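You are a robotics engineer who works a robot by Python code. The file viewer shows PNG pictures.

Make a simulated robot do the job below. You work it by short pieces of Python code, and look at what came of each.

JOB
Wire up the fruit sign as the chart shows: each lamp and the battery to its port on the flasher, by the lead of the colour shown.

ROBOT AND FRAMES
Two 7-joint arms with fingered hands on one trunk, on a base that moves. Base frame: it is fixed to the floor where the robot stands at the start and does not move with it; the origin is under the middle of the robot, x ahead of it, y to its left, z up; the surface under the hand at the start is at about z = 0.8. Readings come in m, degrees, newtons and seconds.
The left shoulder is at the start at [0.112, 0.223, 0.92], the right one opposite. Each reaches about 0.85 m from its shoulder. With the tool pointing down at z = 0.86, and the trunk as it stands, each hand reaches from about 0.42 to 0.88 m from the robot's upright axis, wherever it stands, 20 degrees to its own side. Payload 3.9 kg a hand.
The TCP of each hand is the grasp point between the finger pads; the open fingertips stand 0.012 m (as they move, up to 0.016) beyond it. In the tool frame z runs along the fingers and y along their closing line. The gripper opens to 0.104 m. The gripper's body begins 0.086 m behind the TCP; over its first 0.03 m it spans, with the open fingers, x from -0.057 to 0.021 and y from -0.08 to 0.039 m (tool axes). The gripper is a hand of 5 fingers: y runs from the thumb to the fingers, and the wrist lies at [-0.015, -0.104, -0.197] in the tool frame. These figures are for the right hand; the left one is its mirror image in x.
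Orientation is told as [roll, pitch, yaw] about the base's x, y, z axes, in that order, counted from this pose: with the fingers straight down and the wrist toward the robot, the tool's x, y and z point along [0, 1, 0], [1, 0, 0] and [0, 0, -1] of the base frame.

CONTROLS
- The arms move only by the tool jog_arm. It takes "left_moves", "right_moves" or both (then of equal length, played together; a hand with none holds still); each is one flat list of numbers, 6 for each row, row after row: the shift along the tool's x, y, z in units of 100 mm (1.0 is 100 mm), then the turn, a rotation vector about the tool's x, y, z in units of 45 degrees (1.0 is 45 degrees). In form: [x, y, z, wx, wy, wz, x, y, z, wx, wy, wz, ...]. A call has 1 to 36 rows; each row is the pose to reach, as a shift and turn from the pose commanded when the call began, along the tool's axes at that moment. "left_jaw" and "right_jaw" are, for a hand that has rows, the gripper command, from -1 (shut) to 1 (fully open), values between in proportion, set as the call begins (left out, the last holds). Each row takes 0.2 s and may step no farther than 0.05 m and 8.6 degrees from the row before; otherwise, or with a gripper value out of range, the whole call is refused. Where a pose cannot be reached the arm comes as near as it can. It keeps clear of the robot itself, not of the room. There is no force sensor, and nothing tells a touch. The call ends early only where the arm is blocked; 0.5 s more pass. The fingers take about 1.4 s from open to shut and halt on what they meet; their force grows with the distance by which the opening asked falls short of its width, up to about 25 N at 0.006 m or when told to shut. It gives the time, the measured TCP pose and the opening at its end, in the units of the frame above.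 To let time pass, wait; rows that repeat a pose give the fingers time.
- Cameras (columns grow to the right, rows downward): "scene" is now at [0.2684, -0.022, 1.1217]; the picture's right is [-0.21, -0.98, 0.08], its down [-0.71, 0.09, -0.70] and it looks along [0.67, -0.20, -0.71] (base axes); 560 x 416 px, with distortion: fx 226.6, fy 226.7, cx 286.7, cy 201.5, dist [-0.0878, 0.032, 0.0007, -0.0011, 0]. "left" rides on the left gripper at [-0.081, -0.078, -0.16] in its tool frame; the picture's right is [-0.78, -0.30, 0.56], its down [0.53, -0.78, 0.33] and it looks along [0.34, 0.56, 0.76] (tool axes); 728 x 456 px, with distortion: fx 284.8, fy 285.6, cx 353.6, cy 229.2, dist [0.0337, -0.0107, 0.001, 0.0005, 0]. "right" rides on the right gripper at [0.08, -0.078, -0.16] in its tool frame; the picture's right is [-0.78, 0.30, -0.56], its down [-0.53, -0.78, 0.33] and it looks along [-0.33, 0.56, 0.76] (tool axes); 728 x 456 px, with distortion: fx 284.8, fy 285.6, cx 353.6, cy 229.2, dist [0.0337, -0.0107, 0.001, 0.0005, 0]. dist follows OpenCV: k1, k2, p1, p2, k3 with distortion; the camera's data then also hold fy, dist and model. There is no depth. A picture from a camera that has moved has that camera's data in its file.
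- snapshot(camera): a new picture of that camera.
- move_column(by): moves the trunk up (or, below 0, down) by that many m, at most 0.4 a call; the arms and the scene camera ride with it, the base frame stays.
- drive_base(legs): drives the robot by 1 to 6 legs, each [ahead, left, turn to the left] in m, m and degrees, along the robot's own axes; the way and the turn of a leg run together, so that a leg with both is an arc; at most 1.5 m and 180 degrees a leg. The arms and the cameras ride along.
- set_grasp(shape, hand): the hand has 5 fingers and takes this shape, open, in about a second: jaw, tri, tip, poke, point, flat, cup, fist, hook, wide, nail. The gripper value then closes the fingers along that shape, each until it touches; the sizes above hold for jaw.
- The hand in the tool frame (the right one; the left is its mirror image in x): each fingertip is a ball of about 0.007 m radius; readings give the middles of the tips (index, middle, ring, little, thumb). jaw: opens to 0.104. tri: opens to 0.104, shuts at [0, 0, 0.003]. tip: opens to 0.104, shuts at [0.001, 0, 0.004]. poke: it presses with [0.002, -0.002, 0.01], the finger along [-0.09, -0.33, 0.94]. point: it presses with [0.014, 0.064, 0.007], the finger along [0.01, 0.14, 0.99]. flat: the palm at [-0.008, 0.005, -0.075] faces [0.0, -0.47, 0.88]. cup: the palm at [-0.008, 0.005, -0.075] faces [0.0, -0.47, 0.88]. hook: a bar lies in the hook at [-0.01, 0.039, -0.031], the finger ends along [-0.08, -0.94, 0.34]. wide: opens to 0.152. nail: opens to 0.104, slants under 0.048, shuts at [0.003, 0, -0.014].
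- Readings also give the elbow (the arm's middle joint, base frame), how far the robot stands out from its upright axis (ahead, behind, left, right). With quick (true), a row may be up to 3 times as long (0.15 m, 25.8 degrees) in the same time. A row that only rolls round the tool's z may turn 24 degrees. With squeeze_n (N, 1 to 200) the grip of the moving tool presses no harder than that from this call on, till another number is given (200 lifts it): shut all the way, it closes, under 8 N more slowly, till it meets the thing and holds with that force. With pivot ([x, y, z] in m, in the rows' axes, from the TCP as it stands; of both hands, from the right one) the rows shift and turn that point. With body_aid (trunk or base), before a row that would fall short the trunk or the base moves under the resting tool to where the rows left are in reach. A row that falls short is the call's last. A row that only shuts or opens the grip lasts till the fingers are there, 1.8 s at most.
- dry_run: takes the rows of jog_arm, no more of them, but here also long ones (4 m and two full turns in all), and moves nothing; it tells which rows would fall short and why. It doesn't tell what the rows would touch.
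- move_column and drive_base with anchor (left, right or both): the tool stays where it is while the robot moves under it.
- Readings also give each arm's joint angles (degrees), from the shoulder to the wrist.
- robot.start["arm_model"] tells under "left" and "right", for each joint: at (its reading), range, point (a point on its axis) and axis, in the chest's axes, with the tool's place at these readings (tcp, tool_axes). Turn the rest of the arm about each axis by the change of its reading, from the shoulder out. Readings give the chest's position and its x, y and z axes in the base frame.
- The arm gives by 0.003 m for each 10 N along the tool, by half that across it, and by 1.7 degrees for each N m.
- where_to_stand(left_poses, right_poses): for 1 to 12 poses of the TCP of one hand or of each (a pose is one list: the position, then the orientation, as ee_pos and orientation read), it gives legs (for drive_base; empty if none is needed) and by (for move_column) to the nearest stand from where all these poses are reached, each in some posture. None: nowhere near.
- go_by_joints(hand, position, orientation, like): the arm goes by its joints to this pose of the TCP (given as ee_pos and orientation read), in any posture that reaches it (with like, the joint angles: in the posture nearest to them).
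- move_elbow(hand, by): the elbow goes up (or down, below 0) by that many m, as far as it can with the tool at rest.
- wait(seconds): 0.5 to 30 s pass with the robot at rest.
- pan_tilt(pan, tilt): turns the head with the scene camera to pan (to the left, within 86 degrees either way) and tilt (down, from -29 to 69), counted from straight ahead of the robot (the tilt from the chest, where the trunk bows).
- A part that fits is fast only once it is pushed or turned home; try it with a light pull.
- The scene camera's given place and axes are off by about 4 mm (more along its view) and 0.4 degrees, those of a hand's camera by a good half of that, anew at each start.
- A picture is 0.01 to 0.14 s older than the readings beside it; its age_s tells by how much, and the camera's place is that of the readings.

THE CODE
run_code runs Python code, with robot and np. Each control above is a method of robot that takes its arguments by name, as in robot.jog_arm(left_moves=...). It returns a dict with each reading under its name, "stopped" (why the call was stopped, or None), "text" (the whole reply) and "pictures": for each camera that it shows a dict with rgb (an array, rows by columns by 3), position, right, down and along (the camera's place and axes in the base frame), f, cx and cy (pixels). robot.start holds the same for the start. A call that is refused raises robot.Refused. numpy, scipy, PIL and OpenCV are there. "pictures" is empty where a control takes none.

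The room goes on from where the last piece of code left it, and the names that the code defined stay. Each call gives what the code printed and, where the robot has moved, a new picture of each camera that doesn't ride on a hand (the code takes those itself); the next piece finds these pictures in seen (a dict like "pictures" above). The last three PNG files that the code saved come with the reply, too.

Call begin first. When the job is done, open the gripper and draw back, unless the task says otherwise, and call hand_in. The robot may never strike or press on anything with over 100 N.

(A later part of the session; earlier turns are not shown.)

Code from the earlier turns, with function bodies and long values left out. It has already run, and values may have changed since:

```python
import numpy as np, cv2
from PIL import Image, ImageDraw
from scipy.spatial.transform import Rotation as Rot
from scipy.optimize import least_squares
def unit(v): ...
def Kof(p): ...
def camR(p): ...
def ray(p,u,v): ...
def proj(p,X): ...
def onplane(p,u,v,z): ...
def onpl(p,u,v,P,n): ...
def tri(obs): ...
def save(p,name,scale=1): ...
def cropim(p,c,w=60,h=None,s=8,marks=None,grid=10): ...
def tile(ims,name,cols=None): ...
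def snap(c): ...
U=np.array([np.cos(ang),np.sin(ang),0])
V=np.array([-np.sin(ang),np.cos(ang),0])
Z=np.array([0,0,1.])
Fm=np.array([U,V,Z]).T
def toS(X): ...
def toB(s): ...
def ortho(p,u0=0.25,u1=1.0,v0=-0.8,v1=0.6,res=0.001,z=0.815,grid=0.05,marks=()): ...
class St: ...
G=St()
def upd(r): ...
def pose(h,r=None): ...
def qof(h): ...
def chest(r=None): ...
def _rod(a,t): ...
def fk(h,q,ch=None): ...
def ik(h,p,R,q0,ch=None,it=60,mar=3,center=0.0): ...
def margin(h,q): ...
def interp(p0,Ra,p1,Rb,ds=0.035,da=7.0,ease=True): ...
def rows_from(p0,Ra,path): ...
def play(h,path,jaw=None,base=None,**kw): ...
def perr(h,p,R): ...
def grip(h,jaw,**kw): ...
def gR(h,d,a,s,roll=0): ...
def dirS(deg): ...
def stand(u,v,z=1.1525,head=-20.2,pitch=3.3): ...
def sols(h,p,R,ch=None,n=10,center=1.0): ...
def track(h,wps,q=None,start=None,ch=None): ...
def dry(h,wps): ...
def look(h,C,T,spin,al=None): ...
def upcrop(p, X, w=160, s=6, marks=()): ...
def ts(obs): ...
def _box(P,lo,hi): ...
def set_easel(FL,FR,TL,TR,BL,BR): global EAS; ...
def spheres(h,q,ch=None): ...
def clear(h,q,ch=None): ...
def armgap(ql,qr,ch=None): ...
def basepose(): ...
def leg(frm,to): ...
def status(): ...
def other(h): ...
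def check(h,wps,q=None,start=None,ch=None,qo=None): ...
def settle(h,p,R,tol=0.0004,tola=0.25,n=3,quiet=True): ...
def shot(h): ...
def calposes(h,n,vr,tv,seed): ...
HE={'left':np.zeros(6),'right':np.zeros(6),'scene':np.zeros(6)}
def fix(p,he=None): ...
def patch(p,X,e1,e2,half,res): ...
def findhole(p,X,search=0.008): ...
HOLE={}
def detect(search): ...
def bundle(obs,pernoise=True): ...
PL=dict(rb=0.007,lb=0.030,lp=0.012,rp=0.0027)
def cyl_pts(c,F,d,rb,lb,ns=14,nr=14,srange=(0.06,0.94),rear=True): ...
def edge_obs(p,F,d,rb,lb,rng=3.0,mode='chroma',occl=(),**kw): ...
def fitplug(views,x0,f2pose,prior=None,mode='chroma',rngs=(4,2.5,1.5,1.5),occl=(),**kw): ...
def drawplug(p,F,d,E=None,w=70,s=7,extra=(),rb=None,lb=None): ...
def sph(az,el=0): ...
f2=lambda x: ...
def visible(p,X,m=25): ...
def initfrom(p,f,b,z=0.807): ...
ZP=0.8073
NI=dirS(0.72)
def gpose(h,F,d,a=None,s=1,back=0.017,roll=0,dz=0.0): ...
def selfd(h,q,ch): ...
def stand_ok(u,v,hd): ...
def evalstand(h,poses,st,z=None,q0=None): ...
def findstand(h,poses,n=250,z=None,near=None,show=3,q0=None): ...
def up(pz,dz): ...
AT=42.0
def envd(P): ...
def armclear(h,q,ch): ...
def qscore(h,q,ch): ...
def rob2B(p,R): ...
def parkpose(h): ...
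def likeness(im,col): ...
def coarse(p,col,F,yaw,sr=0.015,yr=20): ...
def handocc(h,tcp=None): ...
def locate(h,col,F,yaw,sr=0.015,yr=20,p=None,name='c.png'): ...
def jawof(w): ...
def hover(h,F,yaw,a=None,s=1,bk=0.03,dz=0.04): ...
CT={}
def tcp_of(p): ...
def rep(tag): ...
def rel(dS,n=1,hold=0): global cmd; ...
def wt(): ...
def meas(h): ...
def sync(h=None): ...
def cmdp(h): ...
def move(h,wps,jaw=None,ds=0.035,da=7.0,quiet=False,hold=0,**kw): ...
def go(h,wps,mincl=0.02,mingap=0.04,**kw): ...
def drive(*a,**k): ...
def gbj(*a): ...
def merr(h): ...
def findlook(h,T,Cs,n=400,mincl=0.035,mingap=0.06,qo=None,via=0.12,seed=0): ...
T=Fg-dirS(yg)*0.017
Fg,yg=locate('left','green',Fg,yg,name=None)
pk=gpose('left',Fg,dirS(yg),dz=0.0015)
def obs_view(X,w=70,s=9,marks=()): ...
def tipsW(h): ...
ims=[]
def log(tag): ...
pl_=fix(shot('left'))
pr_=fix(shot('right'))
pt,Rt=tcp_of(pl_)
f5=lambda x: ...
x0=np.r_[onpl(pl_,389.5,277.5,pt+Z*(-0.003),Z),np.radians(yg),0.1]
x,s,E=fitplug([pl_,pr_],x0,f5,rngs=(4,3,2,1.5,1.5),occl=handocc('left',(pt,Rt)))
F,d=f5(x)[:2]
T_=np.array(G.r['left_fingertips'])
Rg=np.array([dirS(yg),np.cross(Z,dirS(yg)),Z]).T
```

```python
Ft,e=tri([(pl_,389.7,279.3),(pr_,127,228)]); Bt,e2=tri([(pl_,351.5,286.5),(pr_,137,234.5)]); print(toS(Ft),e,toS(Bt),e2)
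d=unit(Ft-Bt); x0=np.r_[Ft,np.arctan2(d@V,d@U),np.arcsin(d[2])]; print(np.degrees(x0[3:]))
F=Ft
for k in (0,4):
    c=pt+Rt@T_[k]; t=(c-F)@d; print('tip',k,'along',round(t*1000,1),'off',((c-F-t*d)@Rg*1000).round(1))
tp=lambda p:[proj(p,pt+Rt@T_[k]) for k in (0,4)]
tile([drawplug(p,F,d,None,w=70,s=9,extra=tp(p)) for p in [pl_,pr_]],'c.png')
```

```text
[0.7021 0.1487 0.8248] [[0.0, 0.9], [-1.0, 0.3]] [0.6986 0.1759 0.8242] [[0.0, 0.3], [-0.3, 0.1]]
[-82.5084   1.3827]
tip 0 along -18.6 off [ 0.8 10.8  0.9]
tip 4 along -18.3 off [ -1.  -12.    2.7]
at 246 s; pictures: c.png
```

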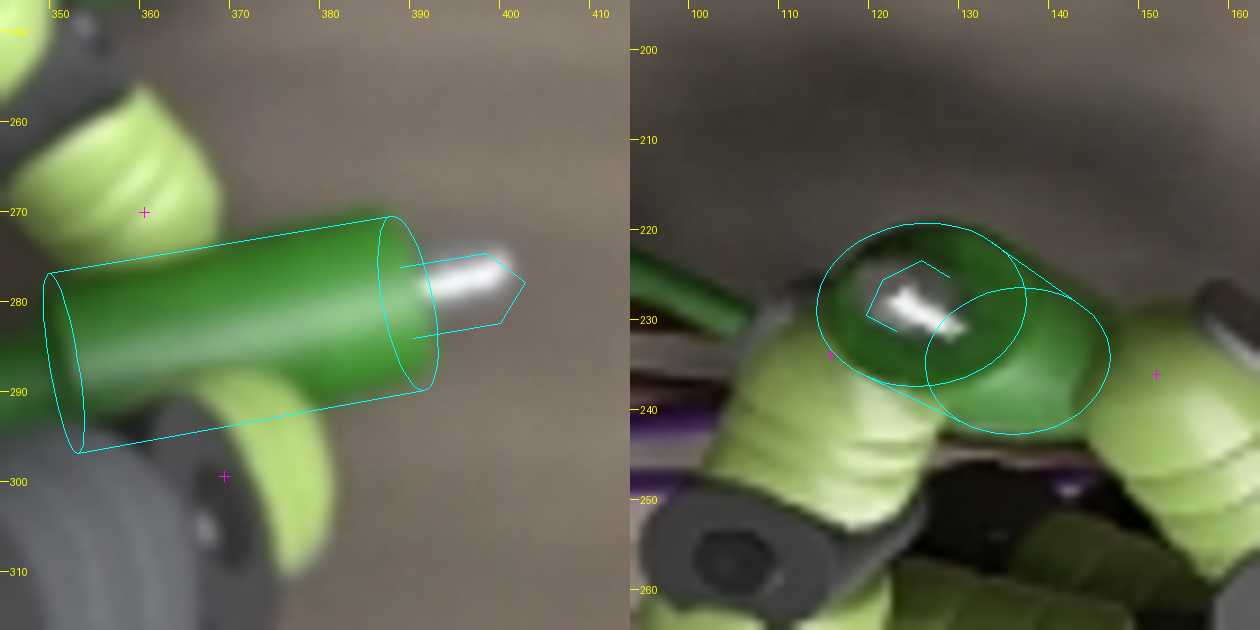

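```python
ins=gpose('left',HOLE['p1'],NI); pre=gpose('left',HOLE['p1']-NI*0.05+Z*0.0,NI)
cur=cmdp('left')
for st in [(0.107,0.099,0),(0.16,0.05,0),(0.16,0.0,0),(0.16,0.05,-10),(0.2,0.05,-10),(0.2,0.1,-15),(0.16,0.1,-20)]:
    sc,QQ=evalstand('left',[cur,up(cur,0.04),pre,ins],st,q0=qof('left'))
    ch=stand(st[0],st[1],G.r['chest position'][2],st[2]-20.2)
    qr,e=ik('right',*cmdp('right'),qof('right'),ch)
    print(st,round(sc,2),QQ[-1].round(0),'R',qr.round(0),round(e,3),clear('right',qr,ch),armgap(QQ[-1],qr,ch))
```

```text
(0.107, 0.099, 0) -0.5 [ 46.  32. -58.  87.  34. -39.  78.] R [ 45.  31. -55.  68. 119. -74. 119.] 0.0 (0.054, 'fore-easel') 0.098
(0.16, 0.05, 0) 0.28 [ 51. -17. -41.  40. -34. -86. 147.] R [ 40.  33. -58.  83. 115. -64. 127.] 0.0 (0.016, 'fore-easel') 0.041
(0.16, 0.0, 0) 0.67 [ 47.  -8. -42.  52. -31. -88. 143.] R [ 41.  27. -61.  82. 112. -61. 131.] 0.0 (0.001, 'fore-easel') 0.031
(0.16, 0.05, -10) 0.63 [ 44.  -5. -36.  57. -35. -94. 144.] R [ 46.  21. -62.  73. 114. -71. 125.] 0.0 (0.036, 'fore-easel') 0.026
(0.2, 0.05, -10) 0.49 [ 36.  -5. -34.  69. -40. -98. 141.] R [ 42.  25. -63.  83. 112. -67. 128.] 0.0 (0.02, 'fore-easel') 0.015
(0.2, 0.1, -15) 0.42 [  37.   -8.  -31.   65.  -44. -100.  143.] R [ 44.  25. -62.  78. 114. -74. 123.] 0.0 (0.047, 'fore-easel') 0.018
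(0.16, 0.1, -20) 0.46 [ 41.  -3. -28.  61. -39. -98. 145.] R [ 50.  12. -64.  60. 115. -81. 118.] 0.0 (0.055, 'cam-table') 0.022
at 246 s; pictures: none, as the robot has not moved
```

```python
src=r'''
def cam_of(h,tcp):
    c,Rc=CT[h]; return tcp[0]+tcp[1]@c,tcp[1]@Rc
def setcam(p,pos,R):
    q=dict(p); q['position']=pos; q['right'],q['down'],q['along']=R.T; return q
def bestshot(h):
    p=shot(h); pos,R=cam_of(h,p['tcp'])
    raw=setcam(p,(pos+p['position'])/2,Rot.from_matrix([R,camR(p),camR(p)]).mean().as_matrix())
    return fix(raw)
def tcp_fix(p):
    # TCP that goes with the (corrected) camera pose of p
    he=HE[p['hand']]; R=camR(p)@Rot.from_rotvec(he[3:]).as_matrix().T; pos=p['position']-R@he[:3]
    c,Rc=CT[p['hand']]; Rt=R@Rc.T; return pos-Rt@c,Rt
def toolcam(p):
    # same picture, camera pose told in the tool frame
    pt,Rt=tcp_fix(p); return setcam(p,Rt.T@(p['position']-pt),Rt.T@camR(p))
def pnp(p,skip=(),verbose=True):
    O=[]
    for n,X in HOLE.items():
        if n in skip or n in G.filled: continue
        f=findhole(p,X,0.004)
        if f and f[1]>0.8: O.append((n,X,f[0],0.12*max(1,np.linalg.norm(X-p['position'])/0.25)))
    if not O: 
        if verbose: print('  no holes seen')
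        return p,[]
    R=camR(p)
    mk=lambda x:setcam(p,p['position']+x[:3],Rot.from_rotvec(x[3:]).as_matrix()@R)
    def f(x): return np.r_[((np.atleast_2d(proj(mk(x),[o[1] for o in O]))-[o[2] for o in O])/np.array([[o[3]] for o in O])).ravel(),x[:3]/0.0006,x[3:]/0.0015]
    s=least_squares(f,np.zeros(6),loss='soft_l1',f_scale=2,x_scale=0.001)
    if verbose: print('  pnp',[o[0] for o in O],'shift',(s.x[:3]@Fm*1000).round(1),'rot',np.degrees(s.x[3:]).round(2),'res',round(float(np.abs(s.fun[:-6]).max()*0.12),2))
    return mk(s.x),[o[0] for o in O]
G.filled=set(); G.held={}
def inhand(h,p,rngs=(3,2,1.5),sp=8,sy=1.5,st=0.0004,upd_=False):
    H=G.held[h]; F0,d0=H['F'],H['d']; pc=toolcam(p)
    lat=unit(np.array([0,1.,0])-d0*d0[1]); upv=np.cross(d0,lat); P0=F0-d0*H['back']
    def f(x):
        d=Rot.from_rotvec(lat*x[3]+upv*x[4]).as_matrix()@d0
        return P0+lat*x[1]+upv*x[2]+d*(H['back']+x[0]),d,PL['rb'],PL['lb']
    pri=lambda x:np.array([x[0]/0.004,x[1]/st,x[2]/st,x[3]/np.radians(sp),x[4]/np.radians(sy)])*2
    x,s,E=fitplug([pc],H.get('x',np.zeros(5)),f,prior=pri,mode='lum' if H['col']=='black' else 'chroma',rngs=rngs,occl=handocc(h,(np.zeros(3),np.eye(3))))
    F,d=f(x)[:2]; H['x']=x; H['Fc'],H['dc']=F,d
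    print('  inhand dx',(x[:3]*1000).round(1),'rot',np.degrees(x[3:]).round(1),'n',E[0]['ok'].sum(),'res',round(float(np.median(abs(s.fun[:-5]))*0.25),2),'open',G.r[h+'_opening'])
    return F,d,E[0]
def aim(h,X,n,gap,roll=0,F=None,d=None):
    # TCP pose that puts the plug's front face gap before X, along n
    H=G.held[h]; F=H.get('Fc',H['F']) if F is None else F; d=H.get('dc',H['d']) if d is None else d
    R=gR(h,n,H['a'],H['s'],roll); dw=R@d; ax=np.cross(dw,n)
    R=Rot.from_rotvec(ax*np.arcsin(np.linalg.norm(ax))/max(np.linalg.norm(ax),1e-9)).as_matrix()@R
    return X-n*gap-R@F,R
def view(h,hole,n=None,name='c.png',skip=(),**kw):
    n=NI if n is None else n
    p,used=pnp(bestshot(h),skip); F,d,E=inhand(h,p,**kw); pt,Rt=tcp_fix(p); Fw,dw=pt+Rt@F,Rt@d; X=HOLE[hole]
    B=np.array([n,np.cross(Z,n),Z]).T; tip=(Fw+dw*PL['lp']-X)@B*1000
    print('  tip-hole (in,left,up)',tip.round(2),'face gap',round(float((X-Fw)@n*1000),2),'dir',np.degrees((dw@B)[1:]).round(1),'lag',((pt-cmdp(h)[0])@B*1000).round(1))
    G.vim=drawplug(p,Fw,dw,E,w=100,s=6,extra=[proj(p,X)]); G.vraw=cropim(p,proj(p,Fw-dw*0.007),100,s=6); G.lastp=p
    if name: tile([G.vim,Image.fromarray(p['rgb'])],name)
    return (pt,Rt),Fw,dw
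'''
open('h12.py','w').write(src); exec(src)
pt,Rt=tcp_fix(pl_)
G.held['left']=dict(F=Rt.T@(Ft-pt),d=Rt.T@d,back=0.0185,col='green',a=AT,s=1)
Fh,dh,E=inhand('left',pl_,sp=1.5,sy=3); G.held['left'].update(F=Fh,d=dh,x=np.zeros(5)); print(Fh,dh)
go('right',[up(cmdp('right'),0.1),(toB([0.55,-0.05,1.12]),gR('right',dirS(60),55,1)),up(parkpose('right'),0.02)])
move('left',up(cmdp('left'),0.03),ds=0.015)
drive(0.14,-0.08,0,anchor='left'); status()
inhand('left',bestshot('left'))
go('left',[aim('left',HOLE['p1']+Z*0.01,NI,0.06),aim('left',HOLE['p1'],NI,0.03)],ds=0.02,da=5)
view('left','p1')
```

```text
inhand dx [-0.3  0.  -0.1] rot [-0.1  2.8] n 29 res 0.12 open 0.006
[-0.0139 -0.0028  0.0174] [-0.7587 -0.0306  0.6507]
right at [ 0.5224 -0.1736  1.259 ] err [-1.6  1.5  0.8] 0.4 q [ 86.  77. -44. 126.  81. -81.  93.] open 0.0152 t 254.2
left at [0.6987 0.1682 0.8582] err [-0.7 -1.3  1.5] 0.1 q [ 48.  32. -64.  82.  36. -34.  82.] open 0.0052 t 255.2
base [ 0.134 -0.074 -0.1  ] t 259.6
base [ 0.134 -0.074 -0.1  ] chest z 1.2185 gap 0.498
  left [0.6987 0.1739 0.8614] [ 52.  57. -74.  86.  72. -18.  54.] (0.094, 'palm-table') open 0.0054
  right [ 0.5569 -0.3467  1.2591] [ 85.  77. -44. 126.  81. -81.  93.] (0.171, 'palm-easel') open 0.0152
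  inhand dx [-0.4 -0.1 -0.1] rot [ 1.2 -0. ] n 29 res 0.08 open 0.0054
left at [0.7732 0.0908 0.8479] err [-1.4 -0.9 -1.2] 0.3 q [ 44.   4. -46.  63. -22. -90. 143.] open 0.0 t 265.2
  pnp ['apple', 'lime', 'grape', 'p1', 'p2', 'p3'] shift [-0.2  0.9  0.6] rot [ 0.04  0.06 -0.05] res 0.11
  inhand dx [0. 0. 0.] rot [-1.4  0.1] n 2 res 0.08 open 0.0
  tip-hole (in,left,up) [-21.29   0.4    0.38] face gap 31.08 dir [-0.2  2.7] lag [-1.5  0.4 -1.1]
at 265 s; pictures: scene, c.png
```

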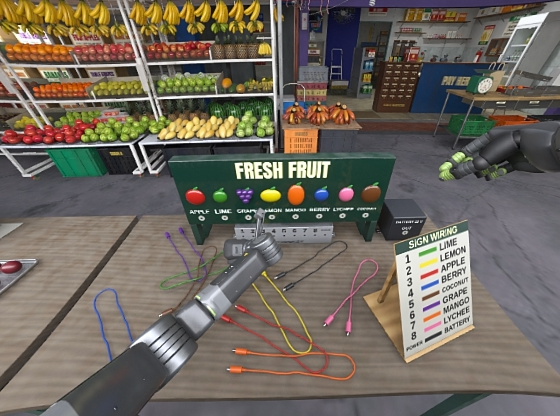

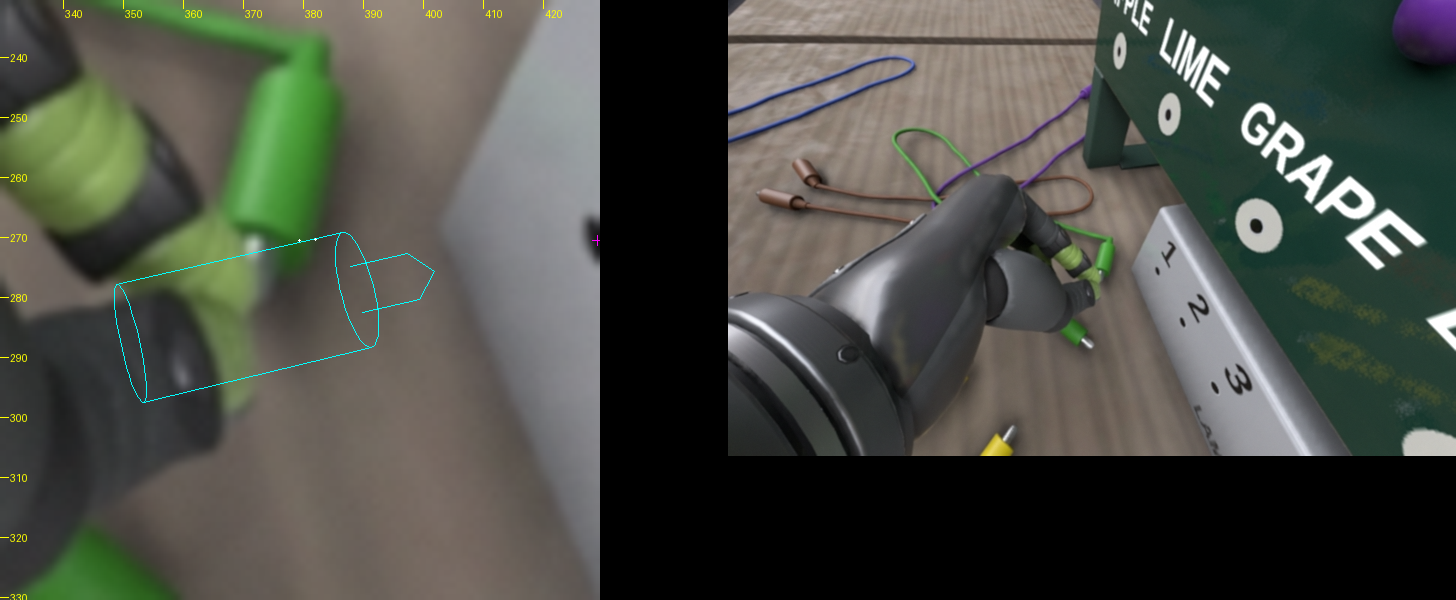

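```python
G.held.pop('left')
go('left',[(cmdp('left')[0]-U*0.05+Z*0.05,None),(toB([0.62,0.2,1.0]),gR('left',dirS(-70),30,1))],jaw=jawof(0.03))
p=bestshot('left'); ortho(p,0.45,0.9,-0.15,0.5,res=0.0005,z=ZP).save('o.png')
```

```text
left at [0.6195 0.1997 1.0006] err [-0.5 -0.3  0.6] 0.3 q [ 32.  66. -31. 119.  51. -60.  74.] open 0.0297 t 270.7
at 271 s; pictures: scene, o.png
```

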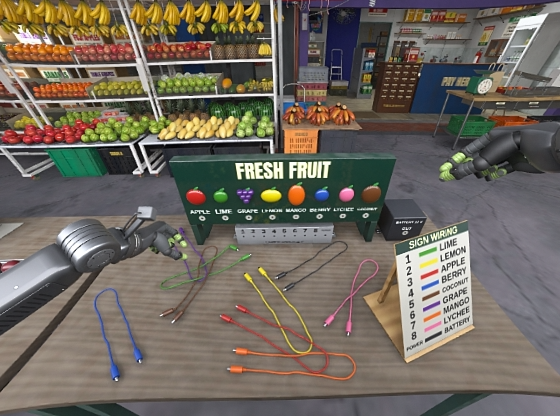

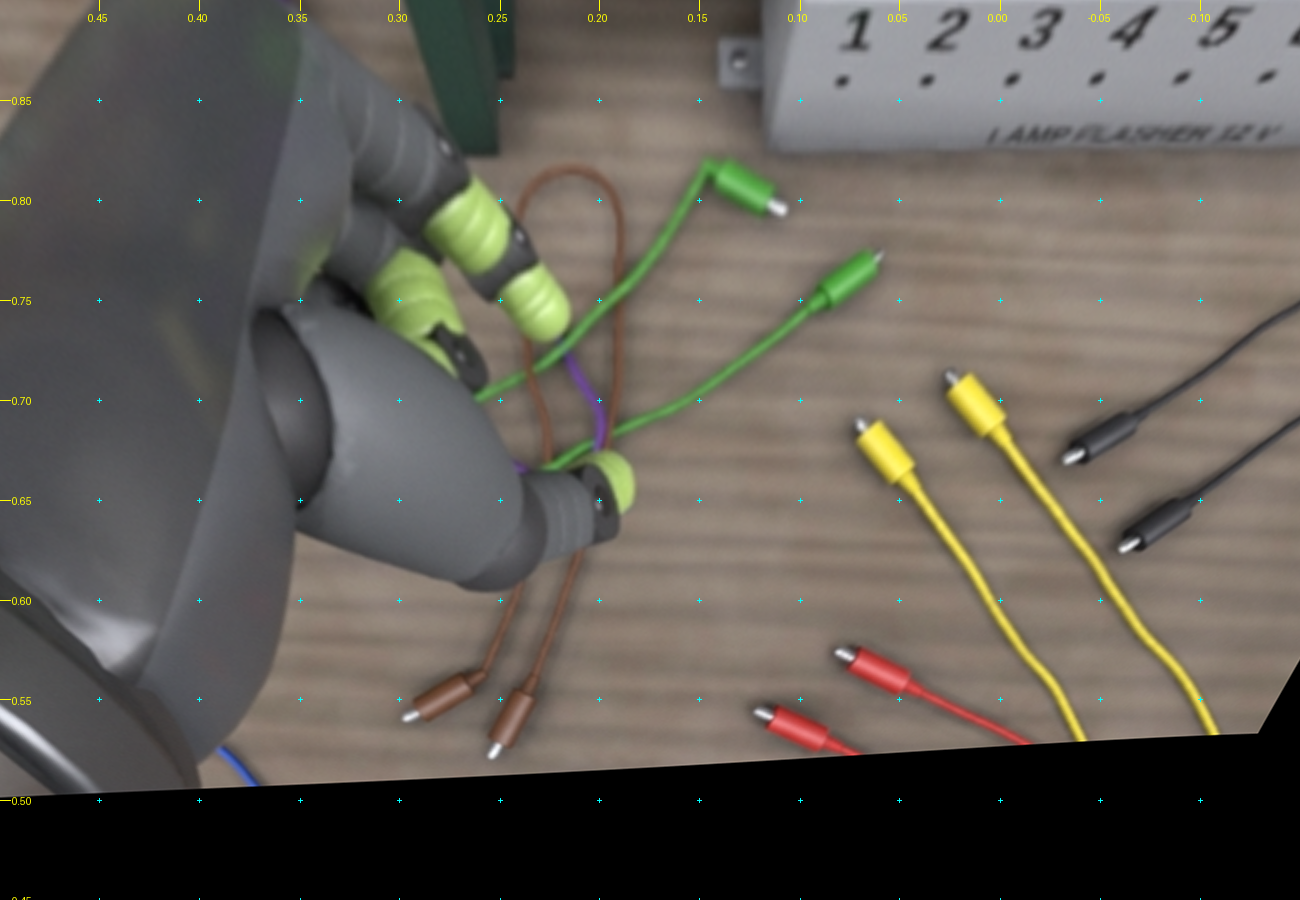

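```python
go('left',up(parkpose('left'),-0.05))
drive(0.03,0.17,0); status()
Fr,yr=toB([0.5416,0.1142,ZP]),66
r=upd(robot.set_grasp(shape='tri',hand='right'))
hv=hover('right',Fr,yr,a=0,bk=0.03,dz=0.05)
print(check('right',[up(hv,0.15),hv]))
go('right',[up(hv,0.15),hv],jaw=jawof(0.03))
Fr,yr=locate('right','red',Fr,yr)
T=Fr-dirS(yr)*0.014
W=findlook('left',T,lambda rs:T+dirS(yr+rs.uniform(-10,15))*rs.uniform(0.2,0.3)+Z*rs.uniform(0.035,0.06),n=2500,via=0.1,mingap=0.06)
```

```text
left at [0.5541 0.1951 1.1882] err [-0.4  0.  -0.9] 0.3 q [ 45.  77. -14. 133.  72. -76.  93.] open 0.0297 t 272.9
base [ 0.034  0.171 -0.6  ] t 275.2
base [ 0.034  0.171 -0.6  ] chest z 1.2197 gap 0.476
  left [0.4492 0.4387 1.1892] [ 45.  77. -14. 133.  72. -76.  93.] (0.386, 'elbow-table') open 0.0297
  right [ 0.4496 -0.1011  1.2601] [ 85.  77. -44. 126.  81. -81.  93.] (0.235, 'palm-easel') open 0.0152
{'q': array([ 67.1195,  26.6487, -89.5302,  99.6383,  30.9162, -89.5373,  99.9316]), 'err': np.float64(0.0), 'mar': 12, 'cl': (0.126, 'palm-table'), 'gap': 0.205}
right at [0.5229 0.0673 0.859 ] err [ 0.4 -2.8 -1.8] 0.2 q [ 67.  28. -89. 100.  30. -90. 100.] open 0.0288 t 280.9
red coarse 0.83 F [0.5413 0.1146 0.8073] yaw 65.8 n 56 res 0.08
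None
at 281 s; pictures: scene, c.png
```

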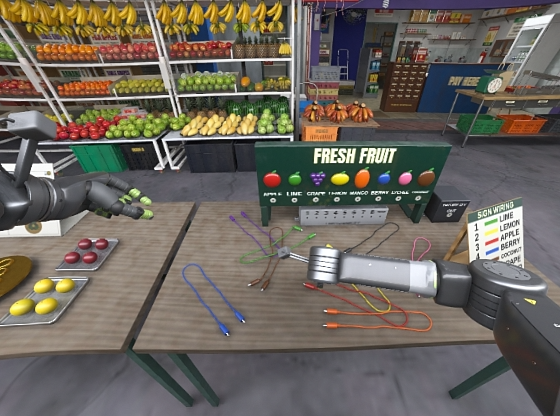

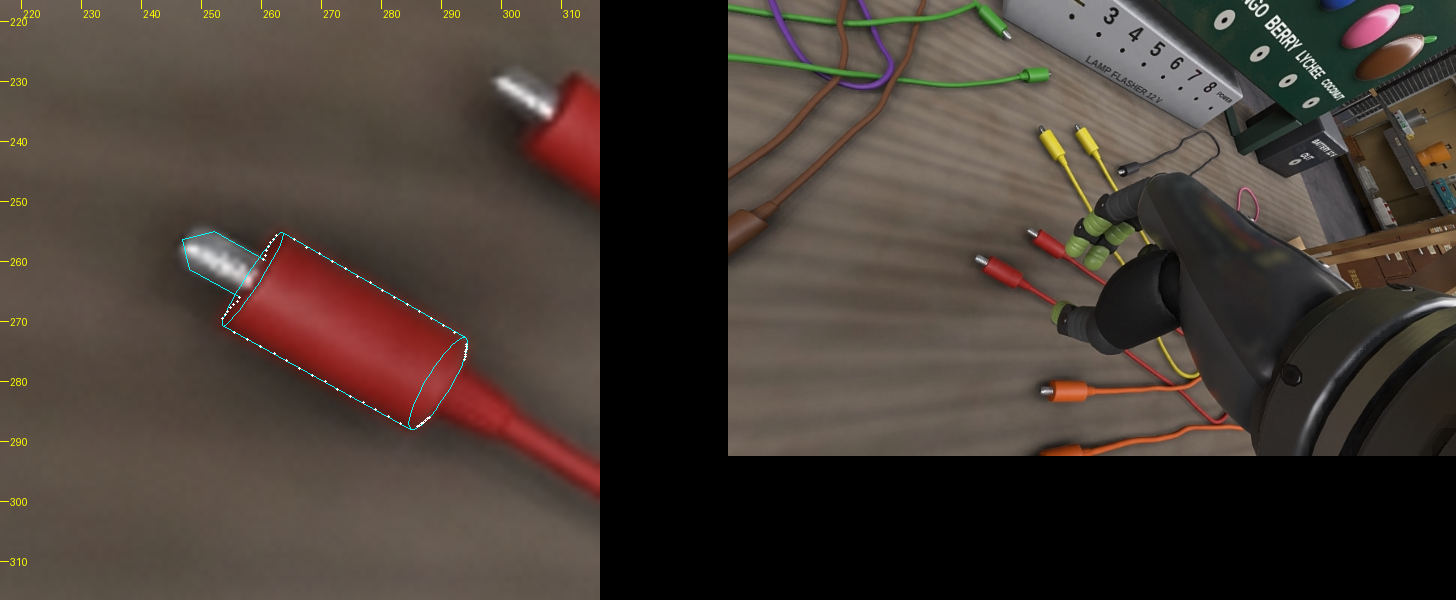

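```python
src=r'''
def findlook(h,T,Cs,n=400,mincl=0.035,mingap=0.06,qo=None,via=0.12,seed=0,amax=140):
    rs=np.random.RandomState(seed); best=None; sg=1 if h=='right' else -1; why={}
    c_,Rc=CT[h]
    for k in range(n):
        C=Cs(rs); al=Rc@np.array([-sg*rs.uniform(0.2,0.85),rs.uniform(-0.5,0.5),1])
        p,R=look(h,C,T,rs.uniform(0,360),al=al); s=toS(p)
        if s[0]>0.77 or s[2]<0.86: continue
        a=np.degrees(Rot.from_matrix(R@cmdp(h)[1].T).magnitude())
        if a>amax: continue
        sc=np.linalg.norm(C-T)+a*0.0003
        if best is not None and sc>best[0]: continue
        W=[(p+Z*via,R),(p,R)] if via else [(p,R)]
        c=check(h,W,qo=qo)
        w='reach' if c['err']>0.002 or c['mar']<4 else c['cl'][1] if c['cl'][0]<mincl else 'gap' if c['gap']<mingap else None
        if w: why[w]=why.get(w,0)+1; continue
        best=(sc,W,c,toS(C))
    print(best and (best[2],best[3],toS(best[1][-1][0])),why); return best and best[1]
'''
open('h12.py','a').write(src); exec(src)
go('left',(toB([0.55,0.35,1.0]),gR('left',dirS(-60),55,1)))
W=findlook('left',T,lambda rs:T+dirS(yr+rs.uniform(-10,25))*rs.uniform(0.2,0.33)+Z*rs.uniform(0.035,0.06),n=2500,via=0.06,mingap=0.04)
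```

```text
left at [0.5526 0.3493 0.9998] err [ 2.6 -0.7 -0.2] 0.5 q [ 25.  50. -31. 120.  27. -51. 101.] open 0.0297 t 283.2
({'q': array([  48.8612,   10.076 ,  -37.6577,   32.22  ,  103.1554, -102.6678,   97.6402]), 'err': np.float64(0.0001), 'mar': 12, 'cl': (0.037, 'cam-table'), 'gap': 0.042}, array([0.6413, 0.3268, 0.857 ]), array([0.5012, 0.1914, 0.874 ])) {'reach': 74, 'gap': 11, 'wrist-table': 4, 'cam-table': 9, 'flange-table': 1}
at 283 s; pictures: scene
```

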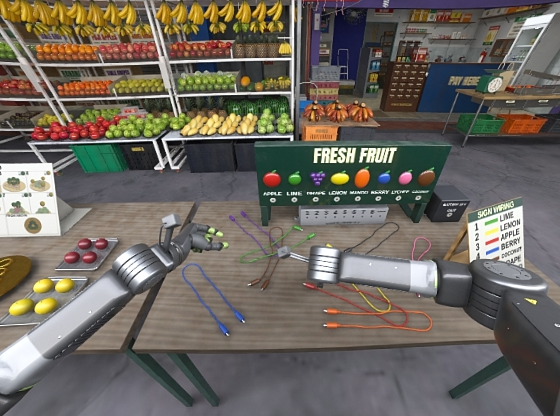

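```python
go('left',W,mingap=0.035)
def logx(tag,h='right',X=None):
    o=other(h); print(tag,merr(h),G.r[h+'_opening'],[G.r[h+'_fingertips'][k] for k in (0,1,4)])
    p=bestshot(o); ims.append(upcrop(p,T+Z*0.008 if X is None else X,w=80,s=5)); ims.append(cropim(shot(h),(345,282) if h=='right' else (368,282),80,s=5))
ims=[]
pk=gpose('right',Fr,dirS(yr),a=0,back=0.014,dz=0.0)
go('right',[up(pk,0.03),up(pk,0.006)],mingap=0.02); print(merr('right'))
move('right',up(pk,0.0),ds=0.002); logx('down')
grip('right',-1,squeeze_n=5); upd(robot.wait(seconds=1)); logx('5N')
move('right',up(pk,0.012),ds=0.004,quiet=True); logx('up')
grip('right',-1,squeeze_n=200); upd(robot.wait(seconds=2)); logx('full')
tile(ims,'c.png',cols=4)
```

```text
left at [0.5025 0.1883 0.8741] err [ 1.3 -3.1  0.1] 0.3 q [  48.   11.  -37.   34.  104. -102.   99.] open 0.0297 t 288.9
right at [0.5374 0.0984 0.8168] err [ 1.7 -2.3  0. ] 0.2 q [ 64.  20. -91.  90.  28. -86. 101.] open 0.0288 t 290.3
[ 1.8 -2.9 -0.3]
right at [0.5387 0.097  0.8127] err [ 3.  -3.7  1.9] 0.4 q [ 64.  20. -92.  90.  27. -85. 102.] open 0.03 t 291.8
down [ 1.9 -3.5  2.1] 0.03 [[0.0087, 0.0216, 0.0041], [-0.0085, 0.0213, 0.0026], [0.0002, -0.023, 0.0031]]
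5N [ 1.1 -0.9  1.1] 0.0068 [[0.0081, 0.0112, 0.0045], [-0.0093, 0.01, 0.0048], [-0.0002, -0.014, 0.0041]]
up [ 0.6 -2.5  0.3] 0.0079 [[0.0081, 0.0112, 0.0045], [-0.0093, 0.01, 0.0048], [-0.0004, -0.0141, 0.0031]]
full [ 0.7 -2.6  0.1] 0.0057 [[0.0069, 0.0102, 0.0041], [-0.0119, 0.009, 0.0035], [-0.002, -0.0119, 0.0026]]
at 298 s; pictures: scene, c.png
```

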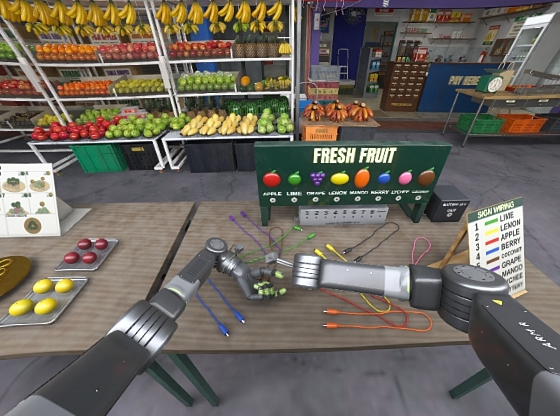

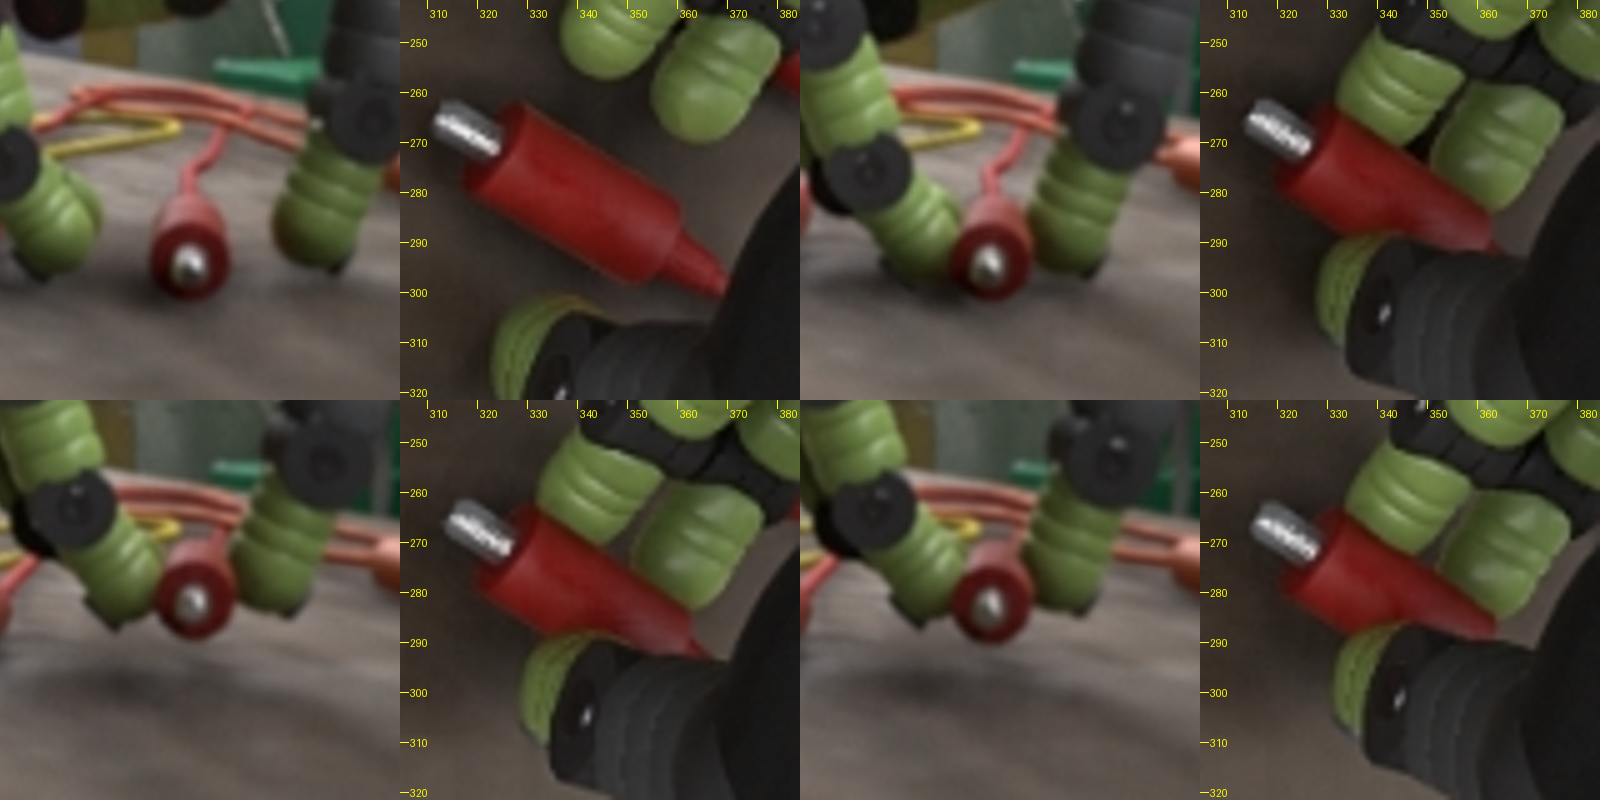

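```python
move('right',up(pk,0.0005),ds=0.004,quiet=True); grip('right',jawof(0.028))
move('right',up(pk,0.04),ds=0.01,quiet=True)
r=upd(robot.set_grasp(shape='nail',hand='right')); print(grip('right',jawof(0.026)),G.r['right_fingertips'])
move('right',hover('right',Fr,yr,a=0,bk=0.02,dz=0.03),quiet=True)
Fr,yr=locate('right','red',Fr,yr,name=None)
ims=[]
def gposeN(h,F,d,a=0,s=1,back=0.014,dz=0):
    R=gR(h,d,a,s); g=np.array([0.003*(1 if h=='right' else -1),-0.0005,-0.0135]); return np.array(F)-unit(d)*back+Z*dz-R@g,R
pk=gposeN('right',Fr,dirS(yr),dz=0.0)
move('right',[up(pk,0.03),up(pk,0.008)],quiet=True); e=merr('right'); print(e); pk=(pk[0]-toB([e[0],e[1],0])/1000,pk[1])
move('right',up(pk,0.0),ds=0.002,quiet=True); logx('down')
grip('right',-1,squeeze_n=5); upd(robot.wait(seconds=1)); logx('5N')
move('right',up(pk,0.012),ds=0.004,quiet=True); logx('up')
grip('right',-1,squeeze_n=200); upd(robot.wait(seconds=2)); logx('full')
tile(ims,'c.png',cols=4)
```

```text
0.0262 [[0.0018, 0.0207, -0.0144], [-0.0085, -0.0028, -0.0483], [-0.0249, -0.0068, -0.0545], [-0.0356, -0.0085, -0.0622], [0.0018, -0.0206, -0.0157]]
red coarse 0.82 F [0.5417 0.1118 0.8073] yaw 64.7 n 53 res 0.04
[ 1.6 -4.9 -1.1]
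down [ 2.  -2.1  0.4] 0.0263 [[0.0028, 0.0208, -0.0142], [-0.0085, -0.0028, -0.0483], [0.0018, -0.0206, -0.0157]]
5N [ 1.4 -2.2 -0.3] 0.0088 [[0.0044, 0.0096, -0.0142], [-0.0092, -0.0027, -0.057], [0.0026, -0.0135, -0.0148]]
up [ 0.8 -2.1 -0.8] 0.0088 [[0.0044, 0.0096, -0.0142], [-0.0092, -0.0027, -0.057], [0.0026, -0.0135, -0.0148]]
full [ 0.8 -2.2 -0.9] 0.0071 [[0.0037, 0.0087, -0.014], [-0.0087, -0.0019, -0.0594], [0.003, -0.0119, -0.0166]]
at 316 s; pictures: scene, c.png
```

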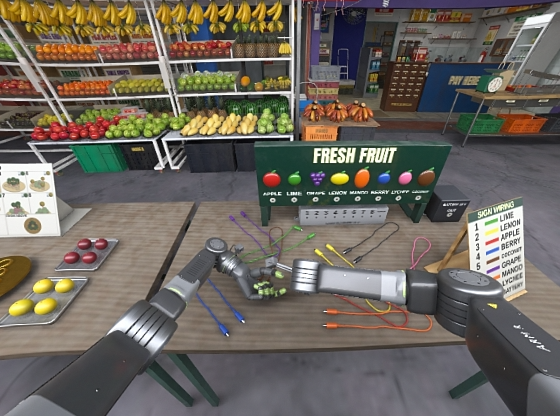

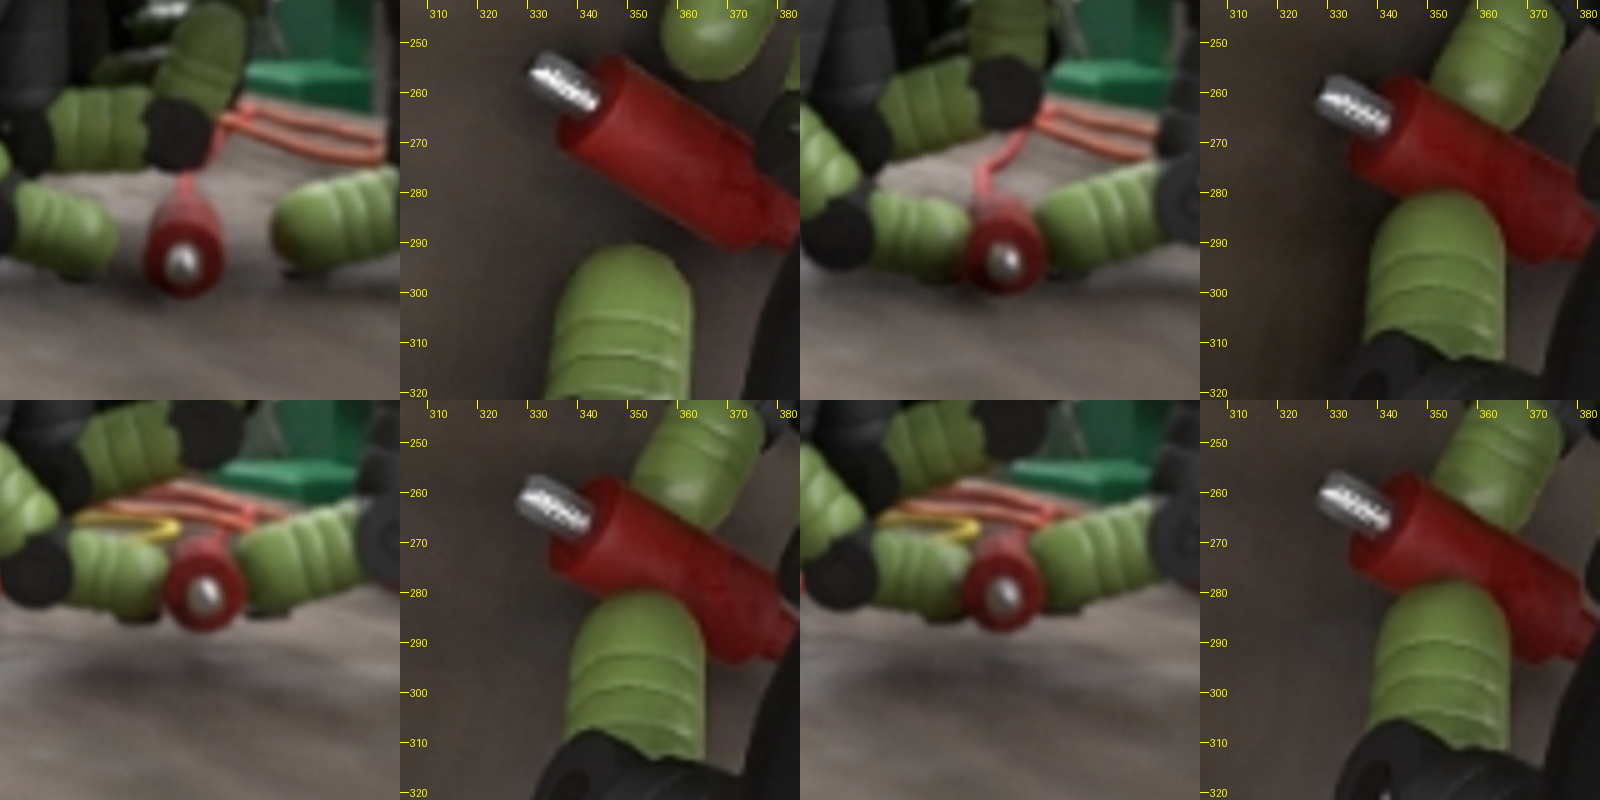

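```python
move('right',up(pk,0.0005),ds=0.004,quiet=True); grip('right',jawof(0.026))
move('right',up(pk,0.04),ds=0.01,quiet=True)
r=upd(robot.set_grasp(shape='tip',hand='right')); print(grip('right',jawof(0.028)))
go('right',[up(hover('right',Fr,yr),0.02),hover('right',Fr,yr)],mingap=0.02)
Fr,yr=locate('right','red',Fr,yr,name=None)
ims=[]
pk=gpose('right',Fr,dirS(yr),dz=0.0)
move('right',[up(pk,0.03),up(pk,0.007)],quiet=True); e=merr('right'); print(e); pk=(pk[0]-toB([e[0],e[1],0])/1000,pk[1])
move('right',up(pk,-0.001),ds=0.002,quiet=True); logx('down')
grip('right',-1,squeeze_n=5); upd(robot.wait(seconds=1)); logx('5N')
move('right',up(pk,0.012),ds=0.004,quiet=True); logx('up')
grip('right',-1,squeeze_n=200); upd(robot.wait(seconds=2)); logx('full')
upd(robot.wait(seconds=10)); logx('10s')
tile(ims,'c.png',cols=4)
```

```text
0.0289
right at [0.5227 0.0642 0.8482] err [ 1.9 -2.1 -1. ] 0.3 q [ 47.  46. -81. 110.   3. -49. 128.] open 0.0282 t 325.4
red coarse 0.69 F [0.539  0.1132 0.8073] yaw 65.2 n 43 res 0.04
[ 0.1 -2.8  0.1]
down [ 1.3 -3.5  3.5] 0.0282 [[-0.0005, 0.0212, 0.0034], [-0.0093, -0.0044, -0.0473], [0.0004, -0.021, 0.0033]]
5N [ 1.  -2.   3.4] 0.0057 [[0.0008, 0.012, 0.0037], [-0.0093, -0.0037, -0.0541], [0.0011, -0.0129, 0.0026]]
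up [ 0.8 -3.8 -1.1] 0.0064 [[0.0008, 0.0122, 0.0035], [-0.0082, -0.0029, -0.0541], [0.0013, -0.0125, 0.0029]]
full [ 0.7 -3.6 -1.3] 0.0049 [[0.0006, 0.0106, 0.0039], [-0.0085, -0.0015, -0.058], [0.0013, -0.0125, 0.0029]]
10s [ 0.8 -3.1  0.6] 0.0001 [[0.0022, 0.0036, 0.0045], [-0.0086, -0.0028, -0.0535], [-0.0013, -0.0039, 0.0032]]
at 344 s; pictures: scene, c.png
```

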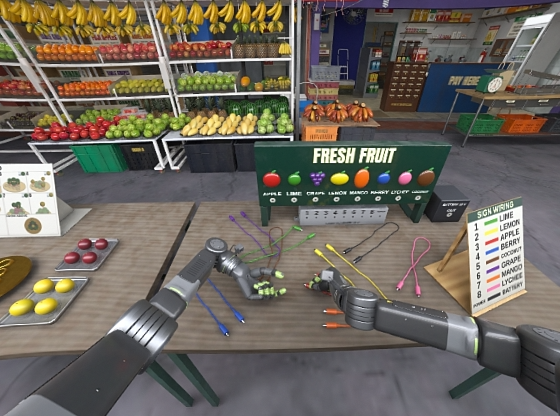

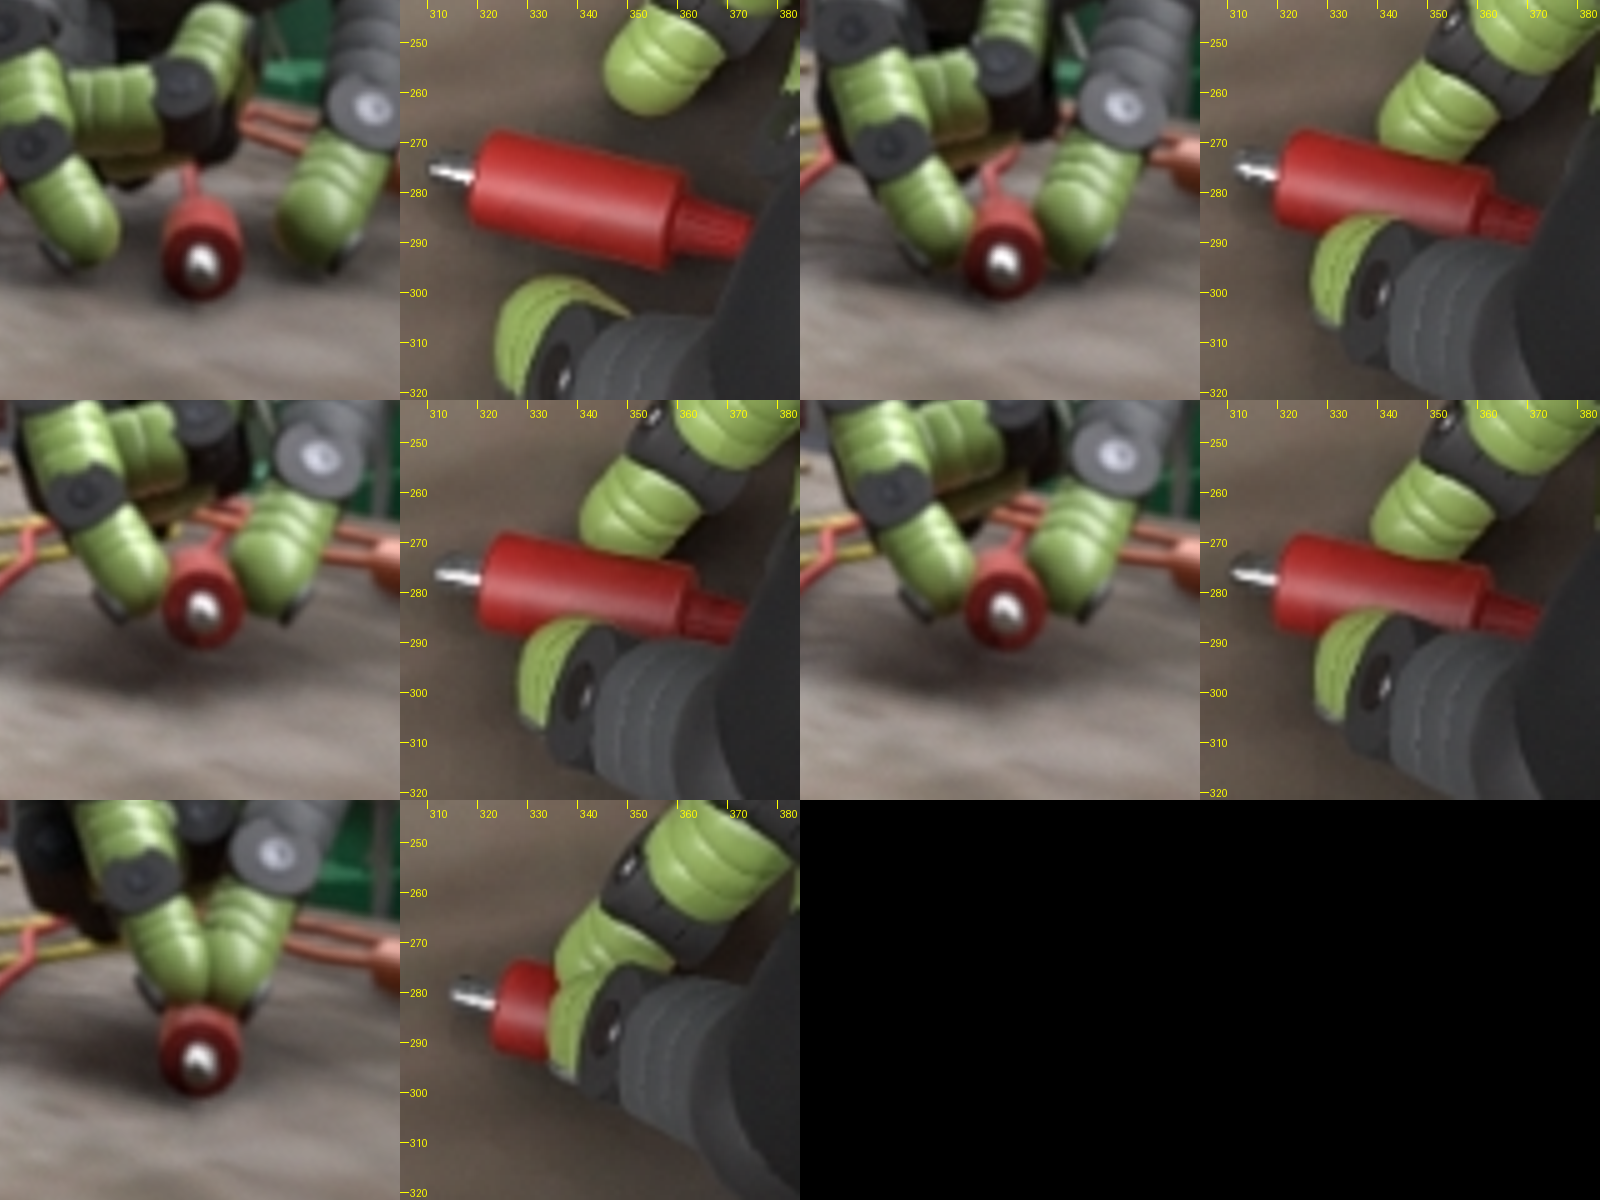

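```python
grip('right',jawof(0.028))
go('right',[up(cmdp('right'),0.1),(toB([0.48,-0.05,1.15]),None),up(parkpose('right'),0.02)],mingap=0.02)
go('left',[up(cmdp('left'),0.1),(toB([0.55,0.35,1.05]),gR('left',dirS(-60),55,1)),up(parkpose('left'),-0.03)])
drive(0.14,-0.08,0); status()
Fg,yg=toB([0.77,0.062,ZP]),-52
hv=hover('left',Fg,yg); pk=gpose('left',Fg,dirS(yg)); ins=gpose('left',HOLE['p1'],NI); pre=gpose('left',HOLE['p1']-NI*0.04,NI)
print(check('left',[up(hv,0.1),hv,pk,up(pk,0.03),pre,ins]))
go('left',[up(hv,0.1),hv],jaw=jawof(0.028))
Fg,yg=locate('left','green',Fg,yg)
```

```text
right at [ 0.4545 -0.1056  1.2586] err [ 3.2 -2.6 -0.2] 0.3 q [ 93.  78. -53. 125.  82. -78.  93.] open 0.0267 t 351.0
left at [0.4601 0.4368 1.212 ] err [ 3.1 -0.1  3.2] 0.1 q [ 55.  75. -21. 130.  73. -79.  92.] open 0.0297 t 358.7
base [ 0.14  -0.077 -1.1  ] t 361.3
base [ 0.14  -0.077 -1.1  ] chest z 1.2213 gap 0.473
  left [0.566  0.1856 1.2124] [ 55.  75. -21. 130.  73. -79.  92.] (0.291, 'palm-sign') open 0.0297
  right [ 0.5579 -0.3556  1.259 ] [ 94.  79. -54. 126.  82. -78.  93.] (0.171, 'palm-easel') open 0.0267
{'q': array([ 46.5802,   0.5793, -40.8736,  51.5655, -24.8923, -81.8687, 140.8328]), 'err': np.float64(0.0002), 'mar': 14, 'cl': (0.023, 'cam-sign'), 'gap': 0.36}
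left at [0.7419 0.1003 0.8479] err [ 2.3 -1.4 -1.3] 0.2 q [ 34.  36. -47.  90.  11. -48. 104.] open 0.0282 t 365.6
green coarse 0.72 F [0.7681 0.067  0.8073] yaw -53.2 n 44 res 0.11
at 366 s; pictures: scene, c.png
```

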